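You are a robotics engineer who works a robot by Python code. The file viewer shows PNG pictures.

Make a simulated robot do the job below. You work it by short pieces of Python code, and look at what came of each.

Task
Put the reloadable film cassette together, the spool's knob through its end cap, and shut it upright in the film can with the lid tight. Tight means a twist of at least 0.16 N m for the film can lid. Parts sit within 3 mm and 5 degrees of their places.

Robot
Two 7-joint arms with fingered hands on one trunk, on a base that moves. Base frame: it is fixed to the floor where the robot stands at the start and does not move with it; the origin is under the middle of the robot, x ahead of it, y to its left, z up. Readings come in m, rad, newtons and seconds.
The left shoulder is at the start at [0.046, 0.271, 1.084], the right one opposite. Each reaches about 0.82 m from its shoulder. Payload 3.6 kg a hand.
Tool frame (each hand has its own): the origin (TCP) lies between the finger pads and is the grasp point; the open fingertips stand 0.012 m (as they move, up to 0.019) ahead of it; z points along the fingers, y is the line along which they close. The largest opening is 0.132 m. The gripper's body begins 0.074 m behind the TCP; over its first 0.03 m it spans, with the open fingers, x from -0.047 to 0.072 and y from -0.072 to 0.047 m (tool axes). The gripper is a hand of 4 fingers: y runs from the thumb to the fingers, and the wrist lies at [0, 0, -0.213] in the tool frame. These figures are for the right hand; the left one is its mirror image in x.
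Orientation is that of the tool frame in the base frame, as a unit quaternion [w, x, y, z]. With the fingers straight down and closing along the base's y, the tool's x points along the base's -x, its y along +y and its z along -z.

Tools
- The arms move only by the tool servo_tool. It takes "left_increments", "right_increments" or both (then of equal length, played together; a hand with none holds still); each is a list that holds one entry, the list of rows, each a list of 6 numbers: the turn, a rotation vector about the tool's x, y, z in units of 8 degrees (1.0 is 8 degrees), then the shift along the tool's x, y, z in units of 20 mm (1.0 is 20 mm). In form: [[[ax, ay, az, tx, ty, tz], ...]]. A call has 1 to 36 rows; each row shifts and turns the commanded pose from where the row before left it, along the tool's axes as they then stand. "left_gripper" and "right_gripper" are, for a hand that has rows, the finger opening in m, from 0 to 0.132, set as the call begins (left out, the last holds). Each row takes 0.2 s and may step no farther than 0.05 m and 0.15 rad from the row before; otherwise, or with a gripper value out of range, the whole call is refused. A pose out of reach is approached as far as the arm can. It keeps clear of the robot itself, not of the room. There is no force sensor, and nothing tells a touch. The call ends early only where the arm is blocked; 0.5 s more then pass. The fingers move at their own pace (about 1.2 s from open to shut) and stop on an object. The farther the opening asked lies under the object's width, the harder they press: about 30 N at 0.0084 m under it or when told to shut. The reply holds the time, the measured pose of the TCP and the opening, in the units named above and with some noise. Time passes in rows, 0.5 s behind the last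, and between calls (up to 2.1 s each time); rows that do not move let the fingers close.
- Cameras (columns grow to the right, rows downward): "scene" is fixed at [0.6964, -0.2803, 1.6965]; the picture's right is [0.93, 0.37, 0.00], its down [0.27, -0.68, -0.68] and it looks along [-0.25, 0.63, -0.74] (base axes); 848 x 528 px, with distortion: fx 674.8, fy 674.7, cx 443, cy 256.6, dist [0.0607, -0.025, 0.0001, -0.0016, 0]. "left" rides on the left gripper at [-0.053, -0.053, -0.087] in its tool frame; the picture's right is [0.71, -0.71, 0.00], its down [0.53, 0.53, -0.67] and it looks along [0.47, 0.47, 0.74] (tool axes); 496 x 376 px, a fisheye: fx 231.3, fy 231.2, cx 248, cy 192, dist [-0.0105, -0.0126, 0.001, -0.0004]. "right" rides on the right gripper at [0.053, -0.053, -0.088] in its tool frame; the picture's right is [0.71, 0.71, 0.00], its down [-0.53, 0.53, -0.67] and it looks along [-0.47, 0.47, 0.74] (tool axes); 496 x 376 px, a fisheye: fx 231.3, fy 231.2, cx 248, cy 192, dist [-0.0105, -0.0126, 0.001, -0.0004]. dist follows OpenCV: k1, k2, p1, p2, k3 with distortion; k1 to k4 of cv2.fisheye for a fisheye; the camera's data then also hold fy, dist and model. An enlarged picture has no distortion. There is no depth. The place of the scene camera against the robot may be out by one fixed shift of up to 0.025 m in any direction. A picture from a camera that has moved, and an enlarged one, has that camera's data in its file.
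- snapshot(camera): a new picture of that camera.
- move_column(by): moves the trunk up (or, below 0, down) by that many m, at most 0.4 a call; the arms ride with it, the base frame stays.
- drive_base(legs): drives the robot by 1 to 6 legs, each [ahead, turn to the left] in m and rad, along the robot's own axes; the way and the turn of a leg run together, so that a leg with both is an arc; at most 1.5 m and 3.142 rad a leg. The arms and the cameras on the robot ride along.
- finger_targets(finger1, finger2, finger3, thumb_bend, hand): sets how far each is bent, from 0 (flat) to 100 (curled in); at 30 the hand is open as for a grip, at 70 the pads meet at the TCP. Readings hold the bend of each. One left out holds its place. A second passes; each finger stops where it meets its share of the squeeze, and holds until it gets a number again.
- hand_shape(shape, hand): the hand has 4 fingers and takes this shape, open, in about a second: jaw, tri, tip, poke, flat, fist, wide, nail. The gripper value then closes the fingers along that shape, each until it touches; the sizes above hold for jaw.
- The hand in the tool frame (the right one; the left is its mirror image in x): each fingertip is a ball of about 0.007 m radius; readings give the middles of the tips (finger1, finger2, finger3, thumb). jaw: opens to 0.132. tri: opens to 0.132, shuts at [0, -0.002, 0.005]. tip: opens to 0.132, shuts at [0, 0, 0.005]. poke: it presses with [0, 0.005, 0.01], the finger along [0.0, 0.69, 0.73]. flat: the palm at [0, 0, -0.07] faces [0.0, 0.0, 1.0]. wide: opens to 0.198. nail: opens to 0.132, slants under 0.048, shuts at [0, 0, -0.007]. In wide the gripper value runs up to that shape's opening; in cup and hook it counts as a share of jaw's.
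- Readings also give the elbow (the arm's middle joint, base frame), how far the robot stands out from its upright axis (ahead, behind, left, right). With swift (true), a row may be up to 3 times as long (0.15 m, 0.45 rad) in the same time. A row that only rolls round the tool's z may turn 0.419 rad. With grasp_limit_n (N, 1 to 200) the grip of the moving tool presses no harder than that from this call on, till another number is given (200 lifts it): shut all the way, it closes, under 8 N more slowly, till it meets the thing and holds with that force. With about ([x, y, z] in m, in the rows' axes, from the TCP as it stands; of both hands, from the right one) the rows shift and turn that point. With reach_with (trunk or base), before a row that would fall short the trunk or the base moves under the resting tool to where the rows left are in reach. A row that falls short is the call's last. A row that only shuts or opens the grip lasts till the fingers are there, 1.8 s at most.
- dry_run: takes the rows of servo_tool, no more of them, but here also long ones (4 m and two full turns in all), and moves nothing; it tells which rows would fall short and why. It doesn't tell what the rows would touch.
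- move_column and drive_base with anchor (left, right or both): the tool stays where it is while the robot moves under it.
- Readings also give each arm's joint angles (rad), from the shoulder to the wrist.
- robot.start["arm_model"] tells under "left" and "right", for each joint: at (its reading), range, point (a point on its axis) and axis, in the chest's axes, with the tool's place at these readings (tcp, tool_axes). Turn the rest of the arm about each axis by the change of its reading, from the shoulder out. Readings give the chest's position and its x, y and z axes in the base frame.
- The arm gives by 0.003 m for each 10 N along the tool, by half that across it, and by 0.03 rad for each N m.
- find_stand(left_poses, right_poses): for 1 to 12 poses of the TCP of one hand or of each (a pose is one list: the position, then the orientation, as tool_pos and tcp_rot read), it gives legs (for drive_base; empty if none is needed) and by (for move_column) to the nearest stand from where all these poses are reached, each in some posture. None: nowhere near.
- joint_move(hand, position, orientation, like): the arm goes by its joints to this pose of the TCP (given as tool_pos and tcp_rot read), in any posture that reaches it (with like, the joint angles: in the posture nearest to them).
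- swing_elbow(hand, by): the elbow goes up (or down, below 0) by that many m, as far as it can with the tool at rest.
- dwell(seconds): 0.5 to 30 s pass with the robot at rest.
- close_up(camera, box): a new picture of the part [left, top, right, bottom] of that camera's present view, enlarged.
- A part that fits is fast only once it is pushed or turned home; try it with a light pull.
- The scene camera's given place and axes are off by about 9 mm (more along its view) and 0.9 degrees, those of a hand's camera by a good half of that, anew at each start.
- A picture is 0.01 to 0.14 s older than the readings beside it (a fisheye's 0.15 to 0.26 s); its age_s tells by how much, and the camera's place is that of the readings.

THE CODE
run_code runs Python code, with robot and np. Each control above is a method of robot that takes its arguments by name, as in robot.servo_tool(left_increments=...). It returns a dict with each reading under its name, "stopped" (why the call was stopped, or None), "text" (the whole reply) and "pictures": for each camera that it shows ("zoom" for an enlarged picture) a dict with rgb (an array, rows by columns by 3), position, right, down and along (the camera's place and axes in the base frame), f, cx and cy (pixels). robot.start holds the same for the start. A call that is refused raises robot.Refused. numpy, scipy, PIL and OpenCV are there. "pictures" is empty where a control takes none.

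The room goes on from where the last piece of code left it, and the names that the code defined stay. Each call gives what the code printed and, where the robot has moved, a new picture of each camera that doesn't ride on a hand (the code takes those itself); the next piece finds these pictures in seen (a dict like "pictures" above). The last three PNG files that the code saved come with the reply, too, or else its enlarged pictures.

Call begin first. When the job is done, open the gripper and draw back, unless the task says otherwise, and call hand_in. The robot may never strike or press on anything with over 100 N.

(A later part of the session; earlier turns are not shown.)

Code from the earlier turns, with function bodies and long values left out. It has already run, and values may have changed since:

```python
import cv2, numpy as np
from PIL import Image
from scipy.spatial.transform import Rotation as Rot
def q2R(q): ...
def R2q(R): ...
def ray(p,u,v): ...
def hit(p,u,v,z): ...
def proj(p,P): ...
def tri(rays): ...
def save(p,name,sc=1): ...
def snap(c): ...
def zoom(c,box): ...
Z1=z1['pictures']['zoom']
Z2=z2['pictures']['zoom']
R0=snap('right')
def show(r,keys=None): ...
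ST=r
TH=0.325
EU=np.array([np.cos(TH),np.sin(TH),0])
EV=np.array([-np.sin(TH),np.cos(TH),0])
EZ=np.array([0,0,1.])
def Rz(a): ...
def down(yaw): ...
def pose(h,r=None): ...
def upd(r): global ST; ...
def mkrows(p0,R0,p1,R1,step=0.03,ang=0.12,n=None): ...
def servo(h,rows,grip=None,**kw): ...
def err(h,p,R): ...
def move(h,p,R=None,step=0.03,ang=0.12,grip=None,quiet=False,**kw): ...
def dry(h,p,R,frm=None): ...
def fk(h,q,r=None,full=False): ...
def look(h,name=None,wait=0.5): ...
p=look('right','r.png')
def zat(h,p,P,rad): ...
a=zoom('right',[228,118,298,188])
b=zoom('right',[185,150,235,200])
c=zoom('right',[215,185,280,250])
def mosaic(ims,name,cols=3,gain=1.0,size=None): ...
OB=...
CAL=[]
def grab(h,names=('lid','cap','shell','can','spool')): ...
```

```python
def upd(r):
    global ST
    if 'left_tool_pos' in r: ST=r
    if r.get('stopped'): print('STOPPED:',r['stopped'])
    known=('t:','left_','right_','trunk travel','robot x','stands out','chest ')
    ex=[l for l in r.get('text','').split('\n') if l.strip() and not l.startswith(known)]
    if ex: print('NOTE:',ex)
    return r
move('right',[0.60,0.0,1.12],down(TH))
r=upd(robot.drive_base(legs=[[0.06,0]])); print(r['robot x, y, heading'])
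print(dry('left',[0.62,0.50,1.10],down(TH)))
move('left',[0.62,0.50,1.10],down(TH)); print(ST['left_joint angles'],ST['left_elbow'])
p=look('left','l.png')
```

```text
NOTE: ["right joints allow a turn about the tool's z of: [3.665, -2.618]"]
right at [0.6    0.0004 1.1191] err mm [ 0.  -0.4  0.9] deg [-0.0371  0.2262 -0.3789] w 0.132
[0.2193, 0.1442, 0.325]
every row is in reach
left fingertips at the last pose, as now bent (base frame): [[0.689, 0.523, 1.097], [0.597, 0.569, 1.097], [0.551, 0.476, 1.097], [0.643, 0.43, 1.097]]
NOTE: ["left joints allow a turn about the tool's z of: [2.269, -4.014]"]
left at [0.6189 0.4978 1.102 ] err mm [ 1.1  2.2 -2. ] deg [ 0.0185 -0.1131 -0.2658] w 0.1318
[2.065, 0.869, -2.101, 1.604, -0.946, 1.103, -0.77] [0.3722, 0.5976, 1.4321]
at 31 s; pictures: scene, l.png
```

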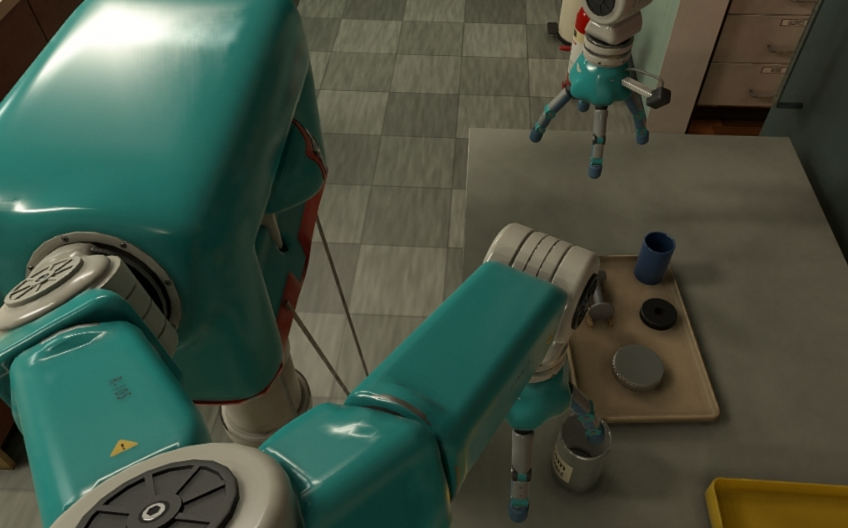

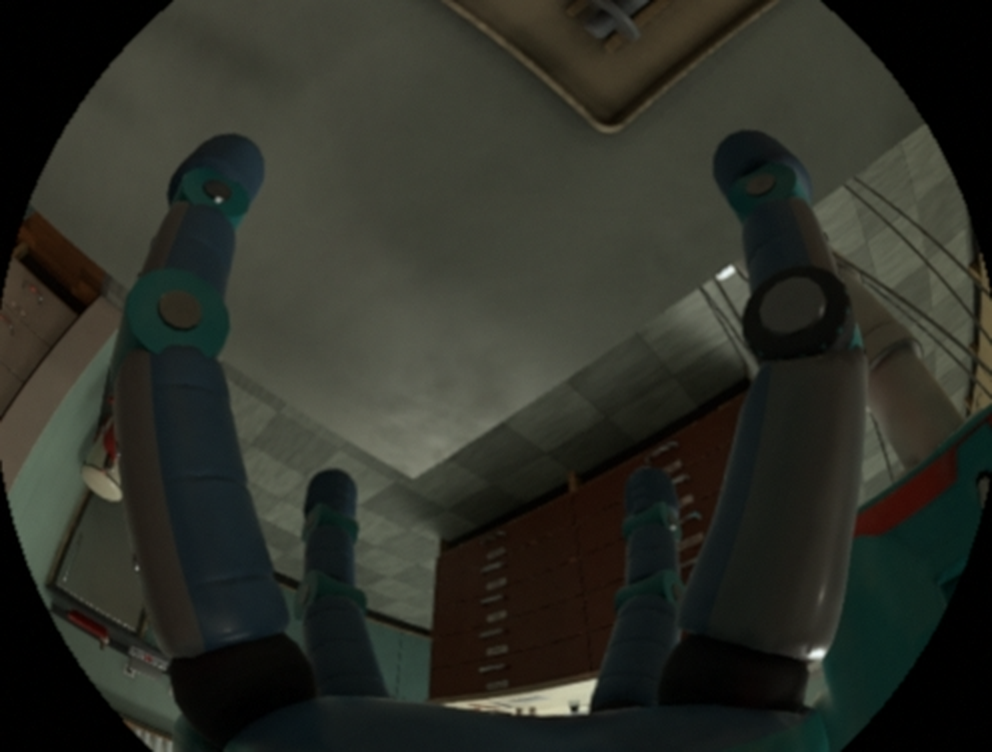

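```python
def upd(r):
    global ST
    if 'left_tool_pos' in r: ST=r
    if r.get('stopped'): print('STOPPED:',r['stopped'])
    known=('t:','left_','right_','trunk travel','robot x','stands out','chest ','left joints allow','right joints allow')
    ex=[l for l in r.get('text','').split('\n') if l.strip() and not l.startswith(known)]
    if ex: print('NOTE:',ex)
    return r
OB={'lid':(np.array([0.767,0.274,0.90]),0.05),'cap':(np.array([0.778,0.380,0.898]),0.04),'shell':(np.array([0.758,0.468,0.925]),0.058),'can':(np.array([0.722,0.111,0.94]),0.065),'spool':(np.array([0.689,0.378,0.908]),0.058)}
for P,yaw in [([0.76,0.36,1.08],TH-0.9),([0.76,0.40,1.08],TH+0.3),([0.74,0.46,1.08],TH+1.6),([0.70,0.46,1.08],TH+2.5),([0.66,0.38,1.07],TH+3.3),([0.66,0.34,1.07],TH+3.9)]:
    move('left',P,down(yaw)); print(ST['left_joint angles'])
    CAL.append(grab('left'))
mosaic([c['full'] for c in CAL[6:]],'m.png',gain=1.5)
```

```text
left at [0.7621 0.3606 1.08  ] err mm [-2.1 -0.6  0. ] deg [ 0.1099 -0.0325  0.662 ] w 0.1318
[1.815, 0.152, -1.826, 0.529, -0.963, 1.447, -1.831]
left at [0.759  0.4005 1.0804] err mm [ 1.  -0.5 -0.4] deg [0.    0.    0.063] w 0.1318
[1.824, 0.243, -1.909, 0.606, -0.895, 1.405, -0.668]
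left at [0.7392 0.4606 1.0788] err mm [ 0.8 -0.6  1.2] deg [-0.0655 -0.0941 -0.3226] w 0.1318
[1.902, 0.408, -2.128, 0.838, -0.723, 1.271, 0.571]
left at [0.7015 0.4597 1.0813] err mm [-1.5  0.3 -1.3] deg [-0.0181 -0.1132  0.1634] w 0.1318
[2.011, 0.524, -2.203, 1.157, -0.7, 1.124, 1.546]
left at [0.66   0.3786 1.0706] err mm [ 0.   1.4 -0.6] deg [ 0.1661 -0.195  -0.0696] w 0.1318
[2.175, 0.419, -2.297, 1.415, -0.578, 0.932, 2.508]
left at [0.6591 0.3398 1.0691] err mm [0.9 0.2 0.9] deg [ 0.1173  0.4718 -0.1869] w 0.1318
[2.283, 0.26, -2.426, 1.401, -0.316, 0.86, 3.016]
at 47 s; pictures: scene, m.png
```

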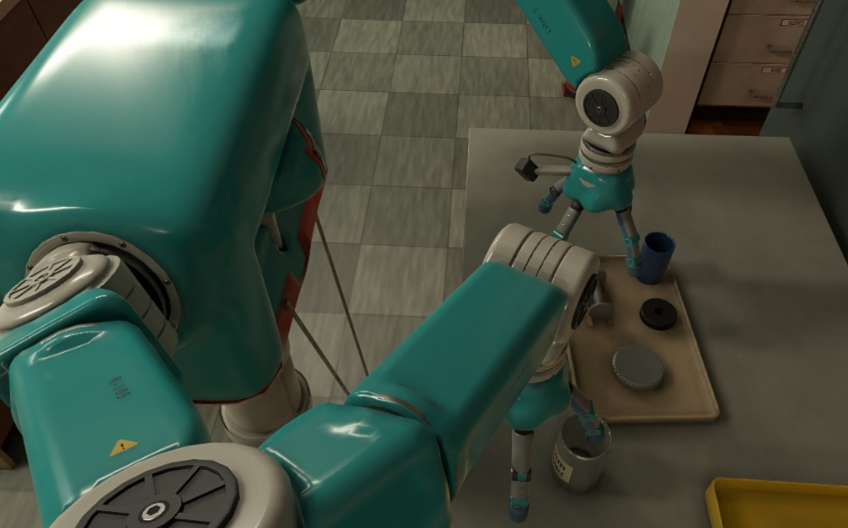

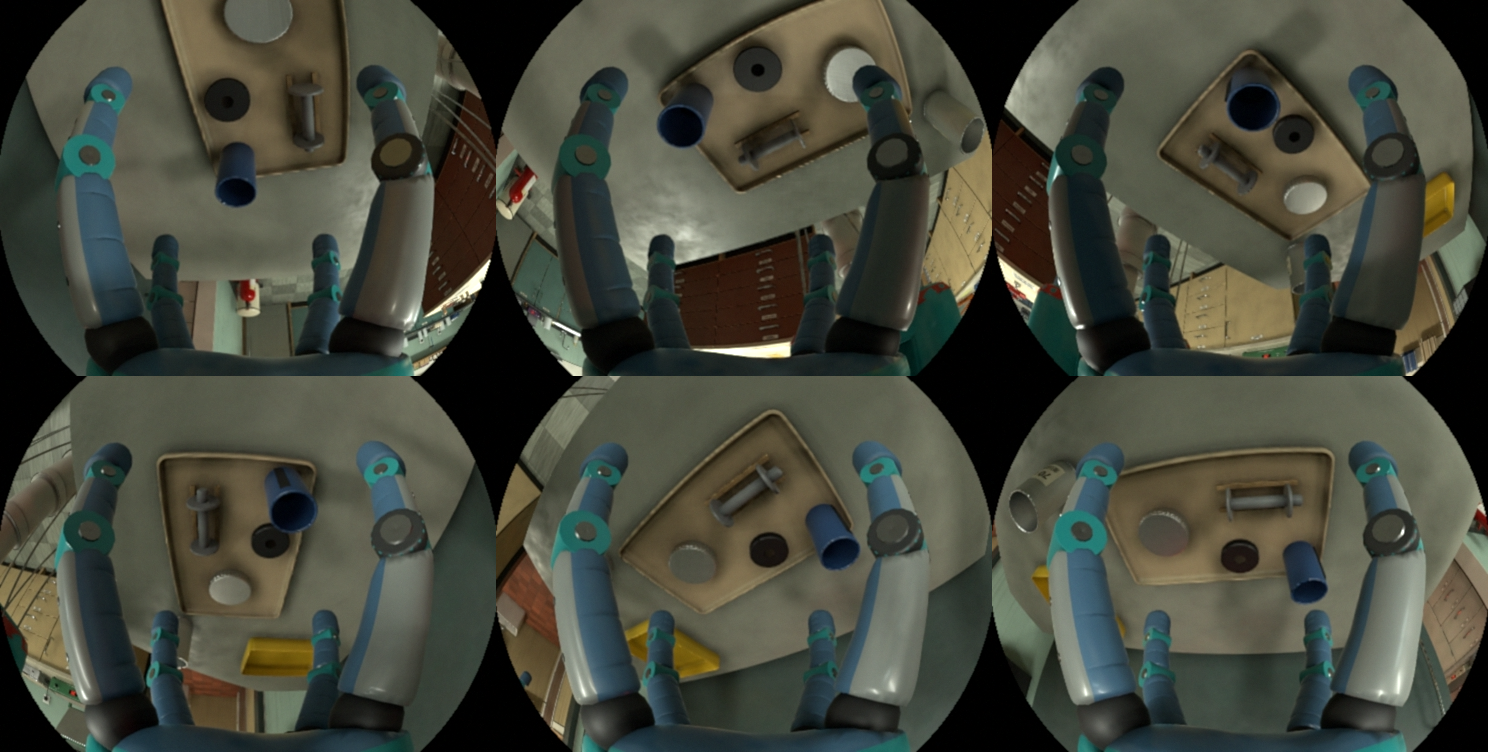

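```python
move('left',[0.55,0.60,1.12],down(TH+2.4))
for P,yaw in [([0.72,0.33,1.07],TH+0.9),([0.74,0.28,1.07],TH+2.0),([0.76,0.14,1.08],TH+2.2),([0.72,0.06,1.08],TH+0.7),([0.70,0.20,1.08],TH-1.5),([0.72,0.30,1.07],TH-2.6)]:
    move('right',P,down(yaw)); print(ST['right_joint angles'])
    CAL.append(grab('right'))
mosaic([c['full'] for c in CAL[12:]],'m.png',gain=1.5)
mosaic([c['shell'] for c in CAL[6:12]],'m2.png',gain=2.2)
```

```text
left at [0.5506 0.5992 1.1214] err mm [-0.6  0.8 -1.4] deg [ 0.0647 -0.248   0.1444] w 0.1318
right at [0.7206 0.3303 1.0695] err mm [-0.6 -0.3  0.5] deg [ 0.2814  0.1977 -0.1817] w 0.132
[1.792, 0.202, -1.616, 0.841, 1.944, -1.422, -1.531]
right at [0.7409 0.2797 1.0714] err mm [-0.9  0.3 -1.4] deg [-0.0768 -0.4663 -0.1192] w 0.132
[1.731, 0.396, -1.545, 1.054, 1.862, -1.435, -2.602]
right at [0.7601 0.1397 1.0789] err mm [-0.1  0.3  1.1] deg [-0.4021  0.2484  0.2005] w 0.132
[1.674, 0.848, -1.552, 1.518, 1.817, -1.388, -2.796]
right at [0.7195 0.0596 1.0802] err mm [ 0.5  0.4 -0.2] deg [0.0437 0.1561 0.1625] w 0.132
[1.752, 1.117, -1.695, 1.859, 1.843, -1.286, -1.253]
right at [0.6992 0.2017 1.0801] err mm [ 0.8 -1.7 -0.1] deg [ 0.1273 -0.2224 -0.1649] w 0.132
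[1.95, 0.672, -1.871, 1.571, 2.065, -1.154, 1.011]
right at [0.7225 0.2992 1.0697] err mm [-2.5  0.8  0.3] deg [-0.1443  0.312   0.3659] w 0.132
[1.963, 0.307, -1.967, 1.061, 2.281, -1.199, 1.939]
at 69 s; pictures: scene, m.png, m2.png
```

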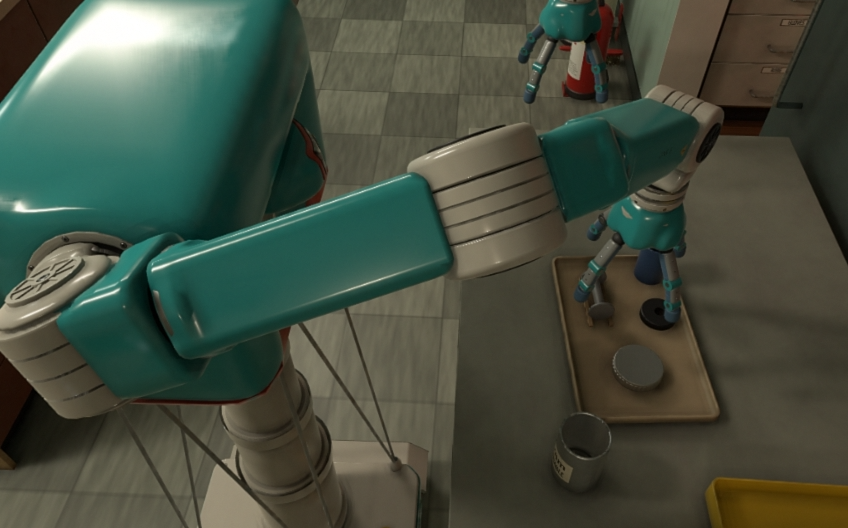

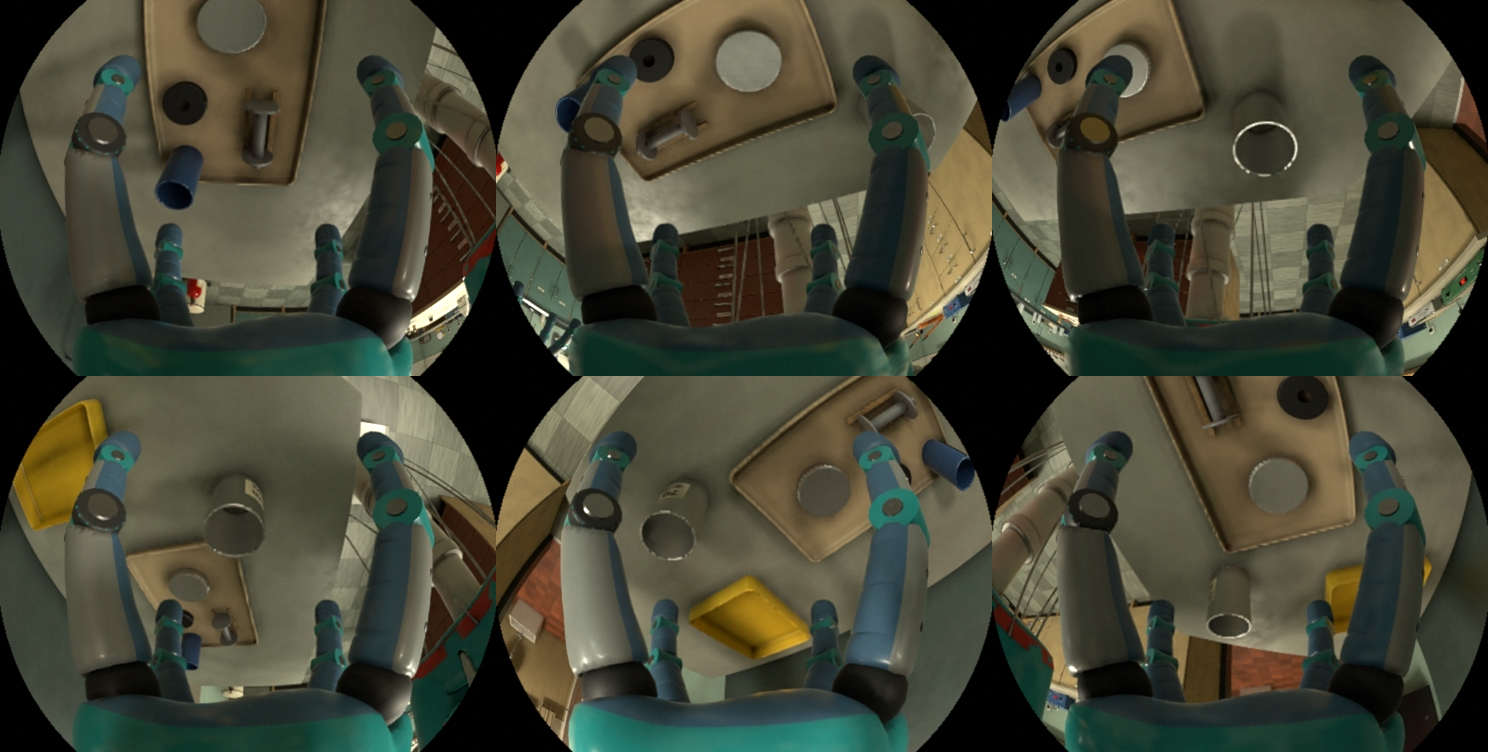

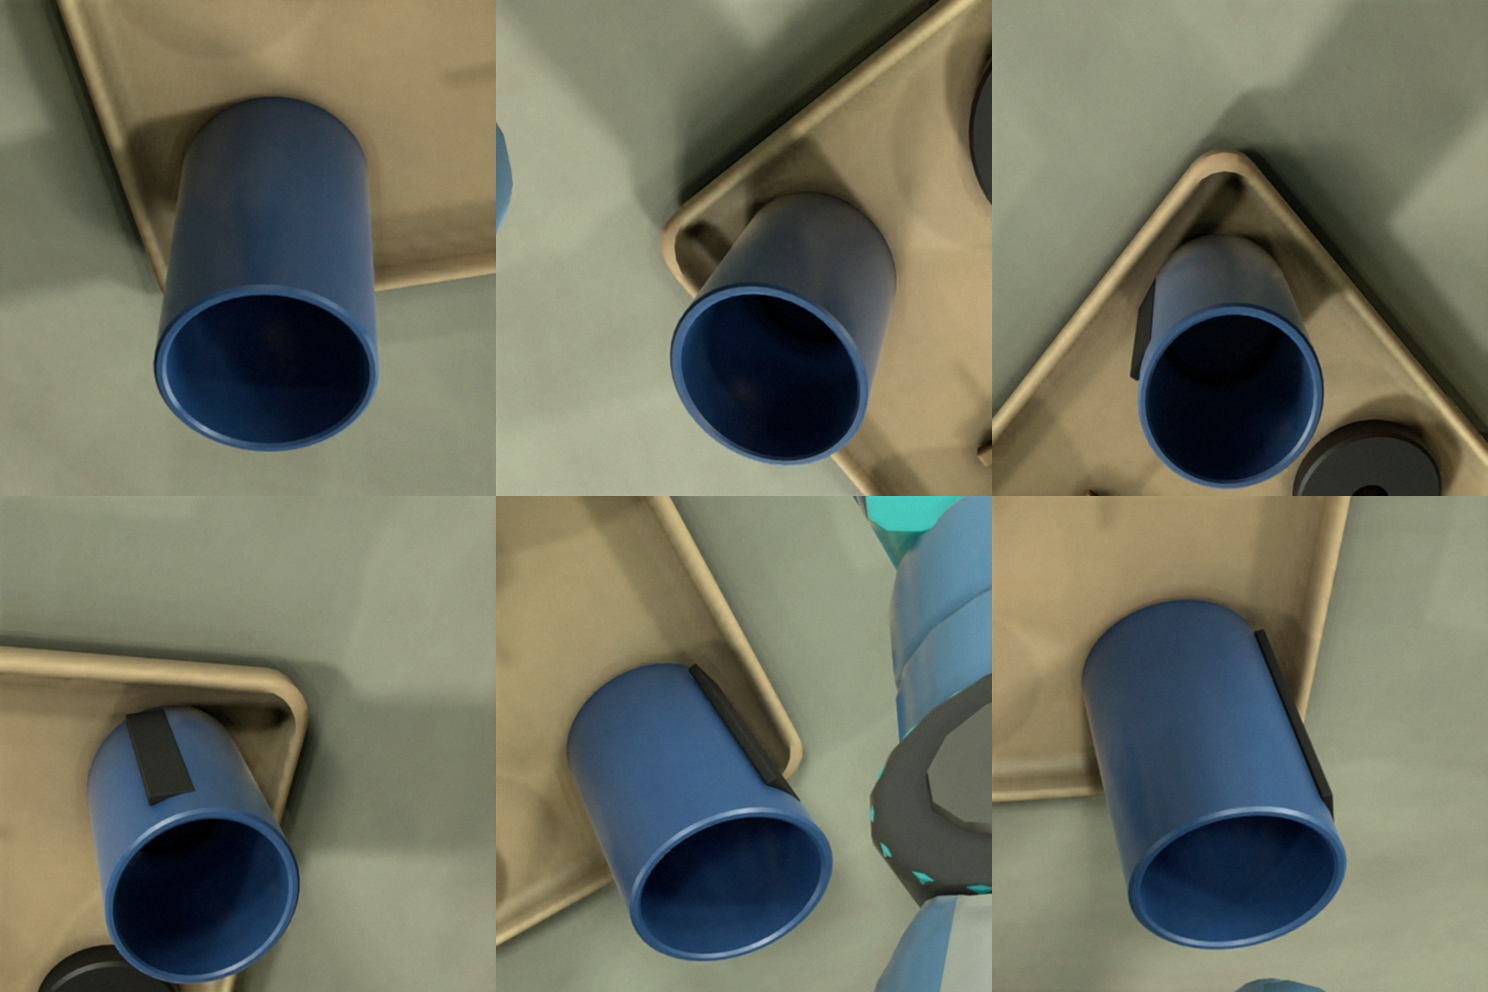

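```python
from scipy.optimize import least_squares
from scipy import ndimage as ndi
CC={'left':np.zeros(6),'right':np.zeros(6),'scene':np.zeros(6)}
def cam(p,cc=None,dv=None):
    h=p.get('hand','scene'); c=(cc or CC)[h]
    A=np.array([p['right'],p['down'],p['along']]).T
    U,_,Vt=np.linalg.svd(A);A=U@Vt
    o=np.array(p['position'])+A@c[:3]; A=A@Rot.from_rotvec(c[3:6]).as_matrix()
    if dv is not None: o=o+dv[:3]; A=Rot.from_rotvec(dv[3:]).as_matrix()@A
    q=dict(p); q.update(position=o,right=A[:,0],down=A[:,1],along=A[:,2]); return q
TT=np.linspace(0,2*np.pi,120,endpoint=False)
def circ(c,r,ax=EZ,t=TT):
    ax=np.array(ax,float);ax=ax/np.linalg.norm(ax);a=np.cross(ax,[0.3,0.5,0.81] if abs(ax[2])<0.9 else [1,0,0]);a/=np.linalg.norm(a);b=np.cross(ax,a)
    return np.array(c)+r*(np.outer(np.cos(t),a)+np.outer(np.sin(t),b))
def cylpts(x,y,z0,z1,r,ch=0.0007):
    return np.vstack([circ([x,y,z0],r),circ([x,y,z1-ch],r),circ([x,y,z1],r-ch)])
def seg(z,n):
    im=cv2.GaussianBlur(np.asarray(z['rgb']).astype(np.float32),(0,0),1.5)
    if n=='shell': m=im[...,2]>im[...,0]*1.05+1
    else:
        g=im.mean(2); m=g<0.5*np.median(g)
    m=ndi.binary_opening(m,iterations=3); m=ndi.binary_fill_holes(m); l,k=ndi.label(m)
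    if k==0: return None
    H,W=m.shape; best=None
    for i in range(1,k+1):
        yy,xx=np.nonzero(l==i)
        if len(yy)<3000: continue
        d=np.hypot(xx.mean()-W/2,yy.mean()-H/2)
        if best is None or d<best[0]: best=(d,np.c_[xx,yy])
    return None if best is None else best[1]
Z1['hand']='scene';Z2['hand']='scene'
good={'shell':[0,1,2,3,4,6,7,8,9,10,11,12],'cap':[0,1,2,3,4,5,6,7,10,11,12,17]}
DIRS=np.c_[np.cos(TT[::5]),np.sin(TT[::5])]
obs=[]
for n in good:
    for i in good[n]:
        if n not in CAL[i]: continue
        pts=seg(CAL[i][n],n)
        if pts is None: print('none',n,i); continue
        obs.append((n,i,(pts@DIRS.T).max(0)))
def unpack(x):
    cc={'left':x[0:6],'right':x[6:12],'scene':np.zeros(6)}
    M={'shell':cylpts(x[12],x[13],x[14],x[15],x[16]),'cap':cylpts(x[17],x[18],x[14],x[19],x[20])}
    return cc,M
def res(x):
    cc,M=unpack(x);r=[]
    for n,i,h in obs:
        q=cam(CAL[i][n],cc); r.append((proj(q,M[n])@DIRS.T).max(0)-h)
    r.append(x[:12]/np.array([.005]*3+[.01]*3+[.005]*3+[.01]*3))
    return np.concatenate(r)
x0=np.r_[np.zeros(12),0.758,0.468,0.89,0.96,0.022,0.778,0.38,0.903,0.025]
f=least_squares(res,x0,loss='soft_l1',f_scale=2,x_scale=0.001);X=f.x
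print(X[:6],X[6:12],X[12:]); rr=res(X)[:-12].reshape(len(obs),-1)
print([(o[0],o[1],round(float(np.median(abs(r))),1)) for o,r in zip(obs,rr)])
```

```text
[ 0.0034 -0.0185  0.0201 -0.0155 -0.0041  0.0028] [ 0.0022 -0.009   0.0214 -0.0053 -0.0109 -0.0066] [0.7531 0.4557 0.8873 0.9598 0.0216 0.7801 0.3792 0.8967 0.0262]
[('shell', 0, 1.1), ('shell', 1, 1.2), ('shell', 2, 3.3), ('shell', 3, 3.3), ('shell', 4, 2.3), ('shell', 6, 2.2), ('shell', 7, 6.6), ('shell', 8, 3.0), ('shell', 9, 2.6), ('shell', 10, 2.5), ('shell', 11, 2.1), ('shell', 12, 2.4), ('cap', 0, 2.7), ('cap', 1, 1.5), ('cap', 2, 2.3), ('cap', 3, 1.3), ('cap', 4, 4.2), ('cap', 5, 2.9), ('cap', 6, 4.1), ('cap', 7, 2.3), ('cap', 10, 1.9), ('cap', 11, 3.2), ('cap', 12, 3.6), ('cap', 17, 2.7)]
at 69 s; pictures: none, as the robot has not moved
```

```python
N=[robot.dwell(seconds=0.5) for i in range(6)]
for h in ('left','right'):
    print(np.array([n[h+'_tool_pos'] for n in N]).std(0), np.array([n[h+'_tcp_rot'] for n in N]).std(0))
S=[snap('right') for i in range(3)];print([x['position'] for x in S],[x['along'] for x in S])
OB['shell']=(np.array([0.753,0.456,0.925]),0.058)
def tilt(R,axis,a): return Rot.from_rotvec(np.array(axis,float)/np.linalg.norm(axis)*a).as_matrix()@R
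move('right',[0.70,0.28,1.08],down(TH-0.5))
cand=[([0.70,0.33,1.07],tilt(down(TH-0.3),EV,-0.6)),([0.74,0.30,1.07],tilt(down(TH+0.6),EU,0.6)),([0.74,0.38,1.08],tilt(tilt(down(TH+0.2),EU,0.5),EV,-0.5))]
for P,R in cand:
    t=dry('right',P,R); print(t.split('\n')[0])
    if t.startswith('every'):
        move('right',P,R); CAL.append(grab('right'))
move('right',[0.60,0.0,1.12],down(TH))
cand=[([0.70,0.40,1.08],tilt(down(TH+3.2),EV,-0.6)),([0.72,0.48,1.08],tilt(down(TH+2.4),EU,-0.6)),([0.76,0.46,1.09],tilt(tilt(down(TH+3.0),EU,-0.5),EV,-0.5))]
for P,R in cand:
    t=dry('left',P,R); print(t.split('\n')[0])
    if t.startswith('every'):
        move('left',P,R); CAL.append(grab('left'))
move('left',[0.55,0.60,1.12],down(TH+2.4))
mosaic([c['full'] for c in CAL[18:]],'m.png',gain=1.5)
```

```text
[0. 0. 0.] [0. 0. 0. 0.]
[0. 0. 0.] [0. 0. 0. 0.]
[array([0.716 , 0.3741, 1.1578]), array([0.716 , 0.3741, 1.1578]), array([0.716 , 0.3741, 1.1578])] [array([ 0.0572, -0.6639, -0.7456]), array([ 0.0572, -0.6639, -0.7456]), array([ 0.0572, -0.6639, -0.7456])]
right at [0.6994 0.2806 1.0811] err mm [ 0.6 -0.6 -1.1] deg [-0.2283  0.02    0.1857] w 0.132
every row is in reach
right at [0.6987 0.3283 1.0688] err mm [1.3 1.7 1.2] deg [ 0.0802  0.0174 -0.3421] w 0.132
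every row is in reach
right at [0.7407 0.3016 1.0726] err mm [-0.7 -1.6 -2.6] deg [ 0.0471 -0.1695 -0.0249] w 0.132
every row is in reach
right at [0.739  0.3779 1.0786] err mm [1.  2.1 1.4] deg [ 0.1861 -0.1409  0.1115] w 0.1321
right at [0.5988 0.0018 1.1174] err mm [ 1.2 -1.8  2.6] deg [ 0.076   0.2446 -0.134 ] w 0.1321
every row is in reach
left at [0.6988 0.3986 1.0797] err mm [1.2 1.4 0.3] deg [-0.1472 -0.384   0.4193] w 0.1318
every row is in reach
left at [0.7198 0.481  1.0799] err mm [ 0.2 -1.   0.1] deg [ 0.0631  0.4099 -0.1623] w 0.1318
every row is in reach
left at [0.7599 0.4597 1.0887] err mm [0.1 0.3 1.3] deg [-0.1737 -0.0042 -0.1711] w 0.1318
left at [0.5517 0.5991 1.1196] err mm [-1.7  0.9  0.4] deg [ 0.3362 -0.0711 -0.1035] w 0.1318
at 99 s; pictures: scene, m.png
```

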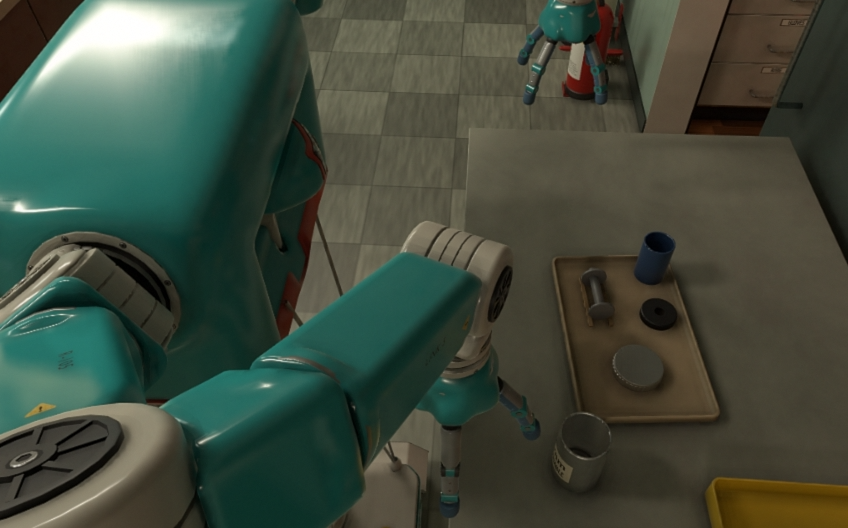

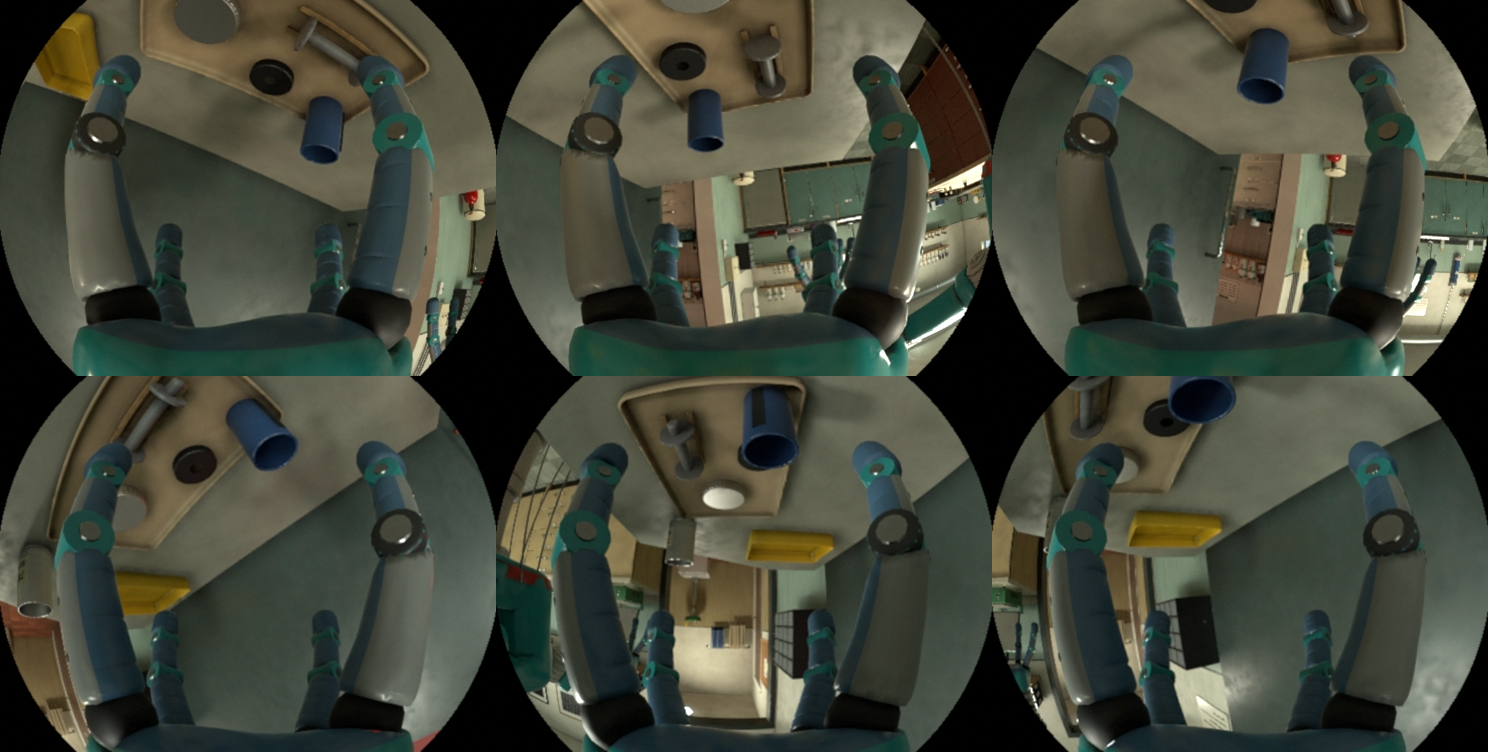

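```python
for h in('left','right'):
    a=[]
    for c in CAL:
        p=c['full']
        if p['hand']!=h: continue
        P,R=p['pose']; a.append(np.r_[R.T@(p['position']-P),R.T@p['along'],R.T@p['right']])
    a=np.array(a);print(h,a.mean(0),a.std(0)*1000)
def edgesearch(z,pts,nrm,w,sig=1.2,tang=2):
    key='_b%.1f'%sig
    if key not in z: z[key]=cv2.GaussianBlur(np.sqrt(np.asarray(z['rgb']).astype(np.float32)+4),(0,0),sig)
    im=z[key];H,W=im.shape[:2]
    s_=np.arange(-w-1,w+1.01,0.5);tg=np.c_[-nrm[:,1],nrm[:,0]]
    prof=0
    for k in range(-tang,tang+1):
        xy=pts[:,None,:]+nrm[:,None,:]*s_[None,:,None]+tg[:,None,:]*k
        prof=prof+cv2.remap(im,xy[...,0].astype(np.float32),xy[...,1].astype(np.float32),cv2.INTER_LINEAR,borderMode=cv2.BORDER_REPLICATE)
    prof=prof/(2*tang+1)
    g=prof[:,4:]-prof[:,:-4]; 
    gm=g.mean(2,keepdims=True); g=np.sqrt((gm[...,0]**2)+6*((g-gm)**2).sum(2))
    ss=s_[2:-2]; k=g.argmax(1); i=np.arange(len(pts))
    ok=(k>0)&(k<len(ss)-1)&(pts[:,0]>w+2)&(pts[:,0]<W-w-2)&(pts[:,1]>w+2)&(pts[:,1]<H-w-2)
    kk=np.clip(k,1,len(ss)-2);a,b,c=g[i,kk-1],g[i,kk],g[i,kk+1]
    off=ss[kk]+0.5*np.clip(0.5*(a-c)/np.minimum(a-2*b+c,-1e-6),-1,1)
    ok&=b>0.25
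    return pts+nrm*off[:,None],ok
D48=np.c_[np.cos(TT[::2]),np.sin(TT[::2])]
def silobs(z,q,M,w):
    uv=proj(q,M); k=(uv@D48.T).argmax(0); e,ok=edgesearch(z,uv[k],D48,w)
    return M,k[ok],e[ok],D48[ok]
good['shell']+=[18,19,20,21,22];good['cap']+=[18,19,21]
obs=[]
for n in good:
    for i in good[n]:
        if n not in CAL[i]: continue
        pts=seg(CAL[i][n],n)
        if pts is not None: obs.append((n,i,(pts@DIRS.T).max(0)))
f=least_squares(res,x0,loss='soft_l1',f_scale=2,x_scale=0.001);X=f.x
print(X[:6],X[6:12],X[12:]); rr=res(X)[:-12].reshape(len(obs),-1)
print([(o[0],o[1],round(float(np.median(abs(r))),1)) for o,r in zip(obs,rr)])
```

```text
left [-0.0533 -0.0533 -0.0875  0.473   0.472   0.744   0.7068 -0.7074 -0.0006] [0.7284 0.6229 0.5106 0.7659 1.751  1.0993 0.7722 0.7687 1.711 ]
right [ 0.0523 -0.0535 -0.0875 -0.4728  0.4728  0.7436  0.7071  0.7071 -0.0001] [0.9224 0.9523 0.5406 1.0008 1.6443 0.7102 1.001  1.0071 1.5413]
[ 0.003  -0.0056  0.0081 -0.0131 -0.0021  0.0026] [ 0.0027  0.004   0.0073 -0.0036 -0.0112 -0.0067] [0.7527 0.4552 0.906  0.9788 0.0213 0.7798 0.3793 0.9153 0.0262]
[('shell', 0, 1.0), ('shell', 1, 0.6), ('shell', 2, 2.3), ('shell', 3, 3.0), ('shell', 4, 3.6), ('shell', 6, 2.2), ('shell', 7, 6.5), ('shell', 8, 3.2), ('shell', 9, 2.0), ('shell', 10, 2.5), ('shell', 11, 3.0), ('shell', 12, 2.3), ('shell', 18, 5.8), ('shell', 19, 2.1), ('shell', 20, 2.3), ('shell', 21, 2.4), ('shell', 22, 2.6), ('cap', 0, 2.8), ('cap', 1, 1.8), ('cap', 2, 2.2), ('cap', 3, 2.1), ('cap', 4, 5.8), ('cap', 5, 3.1), ('cap', 6, 5.2), ('cap', 7, 3.0), ('cap', 10, 2.3), ('cap', 11, 4.1), ('cap', 12, 4.1), ('cap', 17, 3.4), ('cap', 18, 5.1), ('cap', 19, 2.7), ('cap', 21, 5.4)]
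at 99 s; pictures: none, as the robot has not moved
```

```python
def pproj(q,P):
    P=P-q['position'];w=P@q['along'];return np.c_[P@q['right']/w*q['f']+q['cx'],P@q['down']/w*q['f']+q['cy']]
X=X.copy()
for w in (14,8,5,4):
    cc,M=unpack(X);EO=[]
    for n,i,_ in obs:
        z=CAL[i][n];_,k,e,nr=silobs(z,cam(z,cc),M[n],w);EO.append((n,i,k,e,nr))
    def res2(x):
        cc,M=unpack(x);r=[]
        for n,i,k,e,nr in EO:
            r.append(((pproj(cam(CAL[i][n],cc),M[n][k])-e)*nr).sum(1))
        r.append(x[:12]/np.array([.005]*3+[.01]*3+[.005]*3+[.01]*3))
        return np.concatenate(r)
    X=least_squares(res2,X,loss='cauchy',f_scale=w/5,x_scale=0.001).x
    print(X[:6],X[6:12],X[12:],np.median(abs(res2(X))))
def overlay(z,curves,q=None,gain=1.8,col=(255,0,0)):
    q=q or cam(z); im=np.clip(np.asarray(z['rgb']).astype(float)*gain,0,255).astype(np.uint8).copy()
    for c in curves:
        for u,v in proj(q,c)[::2]:
            if 0<=u<im.shape[1]-1 and 0<=v<im.shape[0]-1: im[int(round(v)),int(round(u))]=col; im[int(round(v)),min(int(round(u))+1,im.shape[1]-1)]=col
    return im
cc,M=unpack(X)
mosaic([overlay(CAL[i][n],[M[n]],cam(CAL[i][n],cc)) for n,i in [('shell',4),('shell',7),('shell',18),('cap',4),('cap',6),('cap',21)]],'m.png')
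```

```text
[ 0.0027 -0.0055  0.0086 -0.0124 -0.0004  0.0027] [ 0.0016  0.0036  0.0078 -0.0045 -0.008  -0.0055] [0.7532 0.4554 0.9057 0.9771 0.0221 0.7787 0.3794 0.916  0.0256] 2.0753405594640224
[ 0.0023 -0.0056  0.0084 -0.0122  0.0017  0.0024] [ 0.0012  0.0032  0.0082 -0.0041 -0.007  -0.0053] [0.7532 0.4557 0.905  0.9765 0.0223 0.7786 0.3795 0.9155 0.0256] 1.5114204569542276
[ 0.0021 -0.0057  0.0082 -0.0124  0.0024  0.0026] [ 0.001   0.0032  0.0083 -0.0038 -0.0067 -0.0048] [0.7532 0.4558 0.9049 0.9763 0.0223 0.7786 0.3795 0.9155 0.0256] 1.1024961351189217
[ 0.0019 -0.0058  0.0082 -0.0125  0.003   0.0026] [ 0.0008  0.0033  0.0084 -0.0031 -0.0061 -0.0044] [0.7532 0.4558 0.9046 0.9762 0.0223 0.7786 0.3796 0.9154 0.0256] 0.831520933397904
at 99 s; pictures: m.png
```

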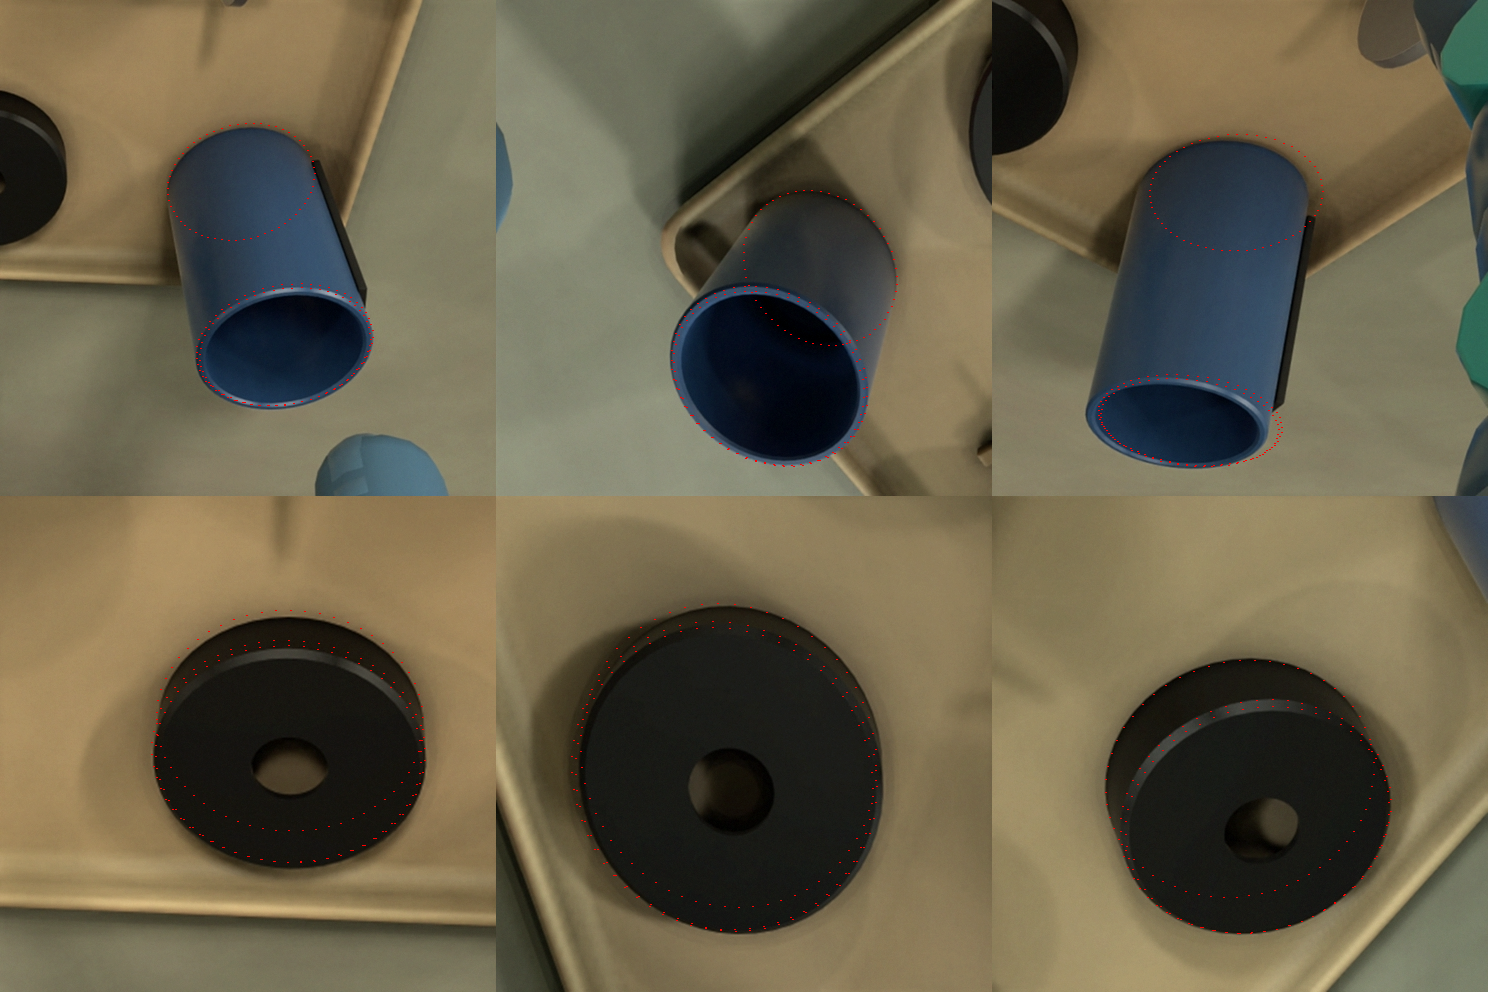

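```python
from scipy.sparse import lil_matrix
NV=len(CAL)
def unpack(x):
    cc={'left':x[0:6],'right':x[6:12],'scene':np.zeros(6)}
    M={'shell':cylpts(x[12],x[13],x[14],x[15],x[16],0.0005),'cap':cylpts(x[17],x[18],x[14],x[19],x[20],0.001)}
    return cc,M
XX=np.r_[X,np.zeros(NV*6)]
SIG=np.array([0.0006]*3+[0.002]*3)
for w in (16,12,8,5,4):
    cc,M=unpack(XX);EO=[];DV=XX[21:].reshape(-1,6)
    for n,i,_ in obs:
        z=CAL[i][n];_,k,e,nr=silobs(z,cam(z,cc,DV[i]),M[n],w);EO.append((n,i,k,e,nr))
    def res2(x):
        cc,M=unpack(x);r=[];DV=x[21:].reshape(-1,6)
        for n,i,k,e,nr in EO:
            d=((pproj(cam(CAL[i][n],cc,DV[i]),M[n][k])-e)*nr).sum(1); c=w/5
            r.append(np.sign(d)*np.sqrt(c*c*np.log1p((d/c)**2))/2.0)
        r.append(x[:12]/np.array([.004]*3+[.007]*3+[.004]*3+[.007]*3)); r.append((DV/SIG).ravel())
        return np.concatenate(r)
    f=least_squares(res2,XX,x_scale=0.001,max_nfev=15);XX=f.x
    print(XX[:6],XX[6:12],XX[12:21],np.median(abs(res2(XX)))*2)
print(np.sqrt(np.diag(np.linalg.inv(f.jac.T@f.jac)))[:21]*1000)
DV=XX[21:].reshape(-1,6)
for i in range(NV):
    p=CAL[i]['full'];P,R=p['pose'];h=p['hand'];m=np.array([0.0525 if h=='right' else -0.0533,-0.0534,-0.0875])
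    print(i,h,np.round(DV[i]*1000,1),np.round((P+R@m-p['position'])*1000,1))
```

```text
[ 0.0012 -0.0015  0.0086  0.0006  0.0068  0.0002] [ 0.0004  0.0054  0.0073 -0.0011 -0.0034 -0.0035] [0.7529 0.4552 0.907  0.978  0.0223 0.7782 0.3792 0.918  0.0254] 0.3359733764589
[ 0.0013 -0.0016  0.0087  0.0005  0.0059  0.0013] [ 0.0004  0.0052  0.0075 -0.0012 -0.0035 -0.0031] [0.753  0.4552 0.9069 0.9779 0.0223 0.7782 0.3791 0.9179 0.0255] 0.30275834349615127
[ 0.0014 -0.0016  0.0087  0.0002  0.0057  0.0018] [ 0.0004  0.0052  0.0074 -0.0015 -0.0036 -0.003 ] [0.753  0.4552 0.907  0.978  0.0223 0.7783 0.3791 0.918  0.0255] 0.29399768778235497
[ 0.0014 -0.0017  0.0086 -0.0005  0.0053  0.0024] [ 0.0004  0.0051  0.0074 -0.0019 -0.0037 -0.003 ] [0.7531 0.4551 0.9071 0.9782 0.0223 0.7783 0.3791 0.9181 0.0255] 0.2762797403599858
[ 0.0015 -0.0018  0.0085 -0.0009  0.0051  0.0028] [ 0.0004  0.0051  0.0073 -0.0021 -0.0038 -0.0028] [0.7531 0.4551 0.9072 0.9783 0.0223 0.7783 0.3791 0.9182 0.0255] 0.2786126497793569
[0.5029 0.6567 0.6253 1.864  2.1157 1.7177 0.4707 0.6924 0.6023 1.7083
 1.738  1.5015 0.2926 0.3414 0.8334 0.7348 0.0725 0.2747 0.2494 0.8315
 0.0751]
0 right [ 0.3 -0.2 -0.  -1.1 -0.7 -0.2] [-1.  -0.5 -0.4]
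1 right [-0.  -0.4  0.3 -0.6 -0.2 -0.7] [ 0.4 -0.4  1.1]
2 right [-0.5  0.   0.2  0.3  0.9  1.1] [-1.1 -0.4 -0.5]
3 right [-0.1  0.2  0.4  1.4  0.2  0.5] [-1.2  0.4  0.3]
4 right [-0.6 -0.8  0.  -2.7  1.1 -0.1] [-0.3 -1.2 -0.4]
5 right [ 0.2 -0.3  0.1 -0.7 -0.8 -1.2] [ 0.6 -1.3 -0.1]
6 left [ 0.7 -0.1 -0.  -1.3 -0.9 -2.4] [-0.3  0.7  0.2]
7 left [ 0.2 -0.4  0.3 -1.4  0.3 -0.7] [-0.8 -0.4  0.4]
8 left [ 0.2 -0.1  0.2  0.3 -0.7  0.2] [-0.9  0.2 -0.2]
9 left [ 0.2 -0.2 -0.4 -0.1 -0.7 -0. ] [-0.  -0.4 -0.3]
10 left [-0.3 -0.2 -0.3 -1.5  1.   0.2] [-1.  -0.3 -0.4]
11 left [ 0.5 -0.2  0.5 -0.4 -1.6  0.2] [-0.6 -0.2  0.1]
12 right [ 0.1  0.8 -0.5  0.8  0.8 -1.9] [-0.4  0.4 -0.1]
13 right [-0. -0. -0. -0. -0. -0.] [-0.2 -1.4  0.2]
14 right [ 0. -0. -0.  0.  0.  0.] [-0.3  0.8 -0.7]
15 right [-0. -0.  0. -0.  0.  0.] [-1.1  0.8 -0.2]
16 right [-0. -0. -0.  0.  0. -0.] [-1.6 -0.5 -0.5]
17 right [-0.2 -0.1 -0.3 -0.2  0.9 -0. ] [-0.2 -0.4 -0. ]
18 right [-1.   0.2 -0.  -1.3  1.1  3.5] [-2.1 -0.1 -1.1]
19 right [-0.2  1.  -0.1  0.4  0.9 -0.8] [-0.5  1.4  1.7]
20 right [-0.4  0.3  0.   0.6  0.8  0.9] [-1.1 -1.   0.3]
21 left [ 0.6 -0.2  0.1 -1.6 -1.7  1.3] [0.8 0.  1.1]
22 left [ 0.5  0.4 -0.4  1.1 -0.4  0.9] [0.2 1.7 0.1]
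23 left [0. 0. 0. 0. 0. 0.] [-0.   0.2 -1.3]
at 99 s; pictures: none, as the robot has not moved
```

```python
CC['left']=XX[:6].copy();CC['right']=XX[6:12].copy()
SH=XX[[12,13,14,15,16]].copy();CP=XX[[17,18,14,19,20]].copy()
for i in range(NV):
    for k,z in CAL[i].items(): z['dv']=DV[i]
def C(z): return cam(z,None,z.get('dv'))
ims=[]
for h in('right','left'):
    p=look(h,wait=0);P,R=p['pose'];tips=np.array(ST[h+'_fingertips'])@R.T+P
    q=C(p)
    for t in tips:
        z=zat(h,p,t,0.018);qq=C(z);d=t-qq['position']
        im=overlay(z,[circ(t,0.007,d)],qq,2.2); ims.append(im)
mosaic(ims,'m.png',cols=4,size=370)
def fitobj(model,x0,zs,ws=(14,9,6,4),prior=None,silh=True,verbose=True):
    # model(x)-> list of (points, kind); kind 'sil' = convex outline, 'ring' = whole circle edge
    x=np.array(x0,float);qs=[C(z) for z in zs]
    for w in ws:
        E=[]
        for zi,(z,q) in enumerate(zip(zs,qs)):
            for j,(M,kind) in enumerate(model(x)):
                uv=proj(q,M)
                if kind=='sil': k=(uv@D48.T).argmax(0);nr=D48
                else:
                    k=np.arange(0,len(M),2);t=np.roll(uv,-1,0)-np.roll(uv,1,0);nr=np.c_[t[:,1],-t[:,0]][k];nr=nr/np.linalg.norm(nr,axis=1)[:,None]
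                e,ok=edgesearch(z,uv[k],nr,w);E.append((zi,j,k[ok],e[ok],nr[ok]))
        def rs(x):
            m=model(x);r=[((pproj(qs[zi],m[j][0][k])-e)*nr).sum(1) for zi,j,k,e,nr in E]
            if prior is not None: r.append(prior(x))
            return np.concatenate(r)
        x=least_squares(rs,x,loss='cauchy',f_scale=max(w/4,1),x_scale=0.001).x
    if verbose: print(x,'res',np.median(abs(rs(x))),len(rs(x)))
    return x
lz=[CAL[i]['lid'] for i in (0,2,3,4,5,8,9,10,11,12,13,16,17) if 'lid' in CAL[i]]
lidm=lambda x:[(cylpts(x[0],x[1],0.9072,x[2],x[3],0.001),'sil')]
LD=fitobj(lidm,[0.763,0.271,0.922,0.033],lz,ws=(25,18,12,8,5))
cz=[CAL[i]['can'] for i in (3,4,5,14,15,16,17) if 'can' in CAL[i]]
canm=lambda x:[(circ([x[0],x[1],x[2]],x[3]),'ring')]
CN=fitobj(canm,[0.7215,0.1135,0.995,0.03],cz,ws=(25,18,12,8,5))
mosaic([overlay(z,[lidm(LD)[0][0]],C(z)) for z in lz[::4][:3]]+[overlay(z,[canm(CN)[0][0],circ([CN[0],CN[1],0.903],CN[3])],C(z)) for z in cz[::2][:3]],'m2.png')
```

```text
[0.7667 0.2759 0.9235 0.0322] res 1.316371943838925 710
[0.7221 0.1117 0.9885 0.0272] res 1.225252161010243 385
at 99 s; pictures: m.png, m2.png
```

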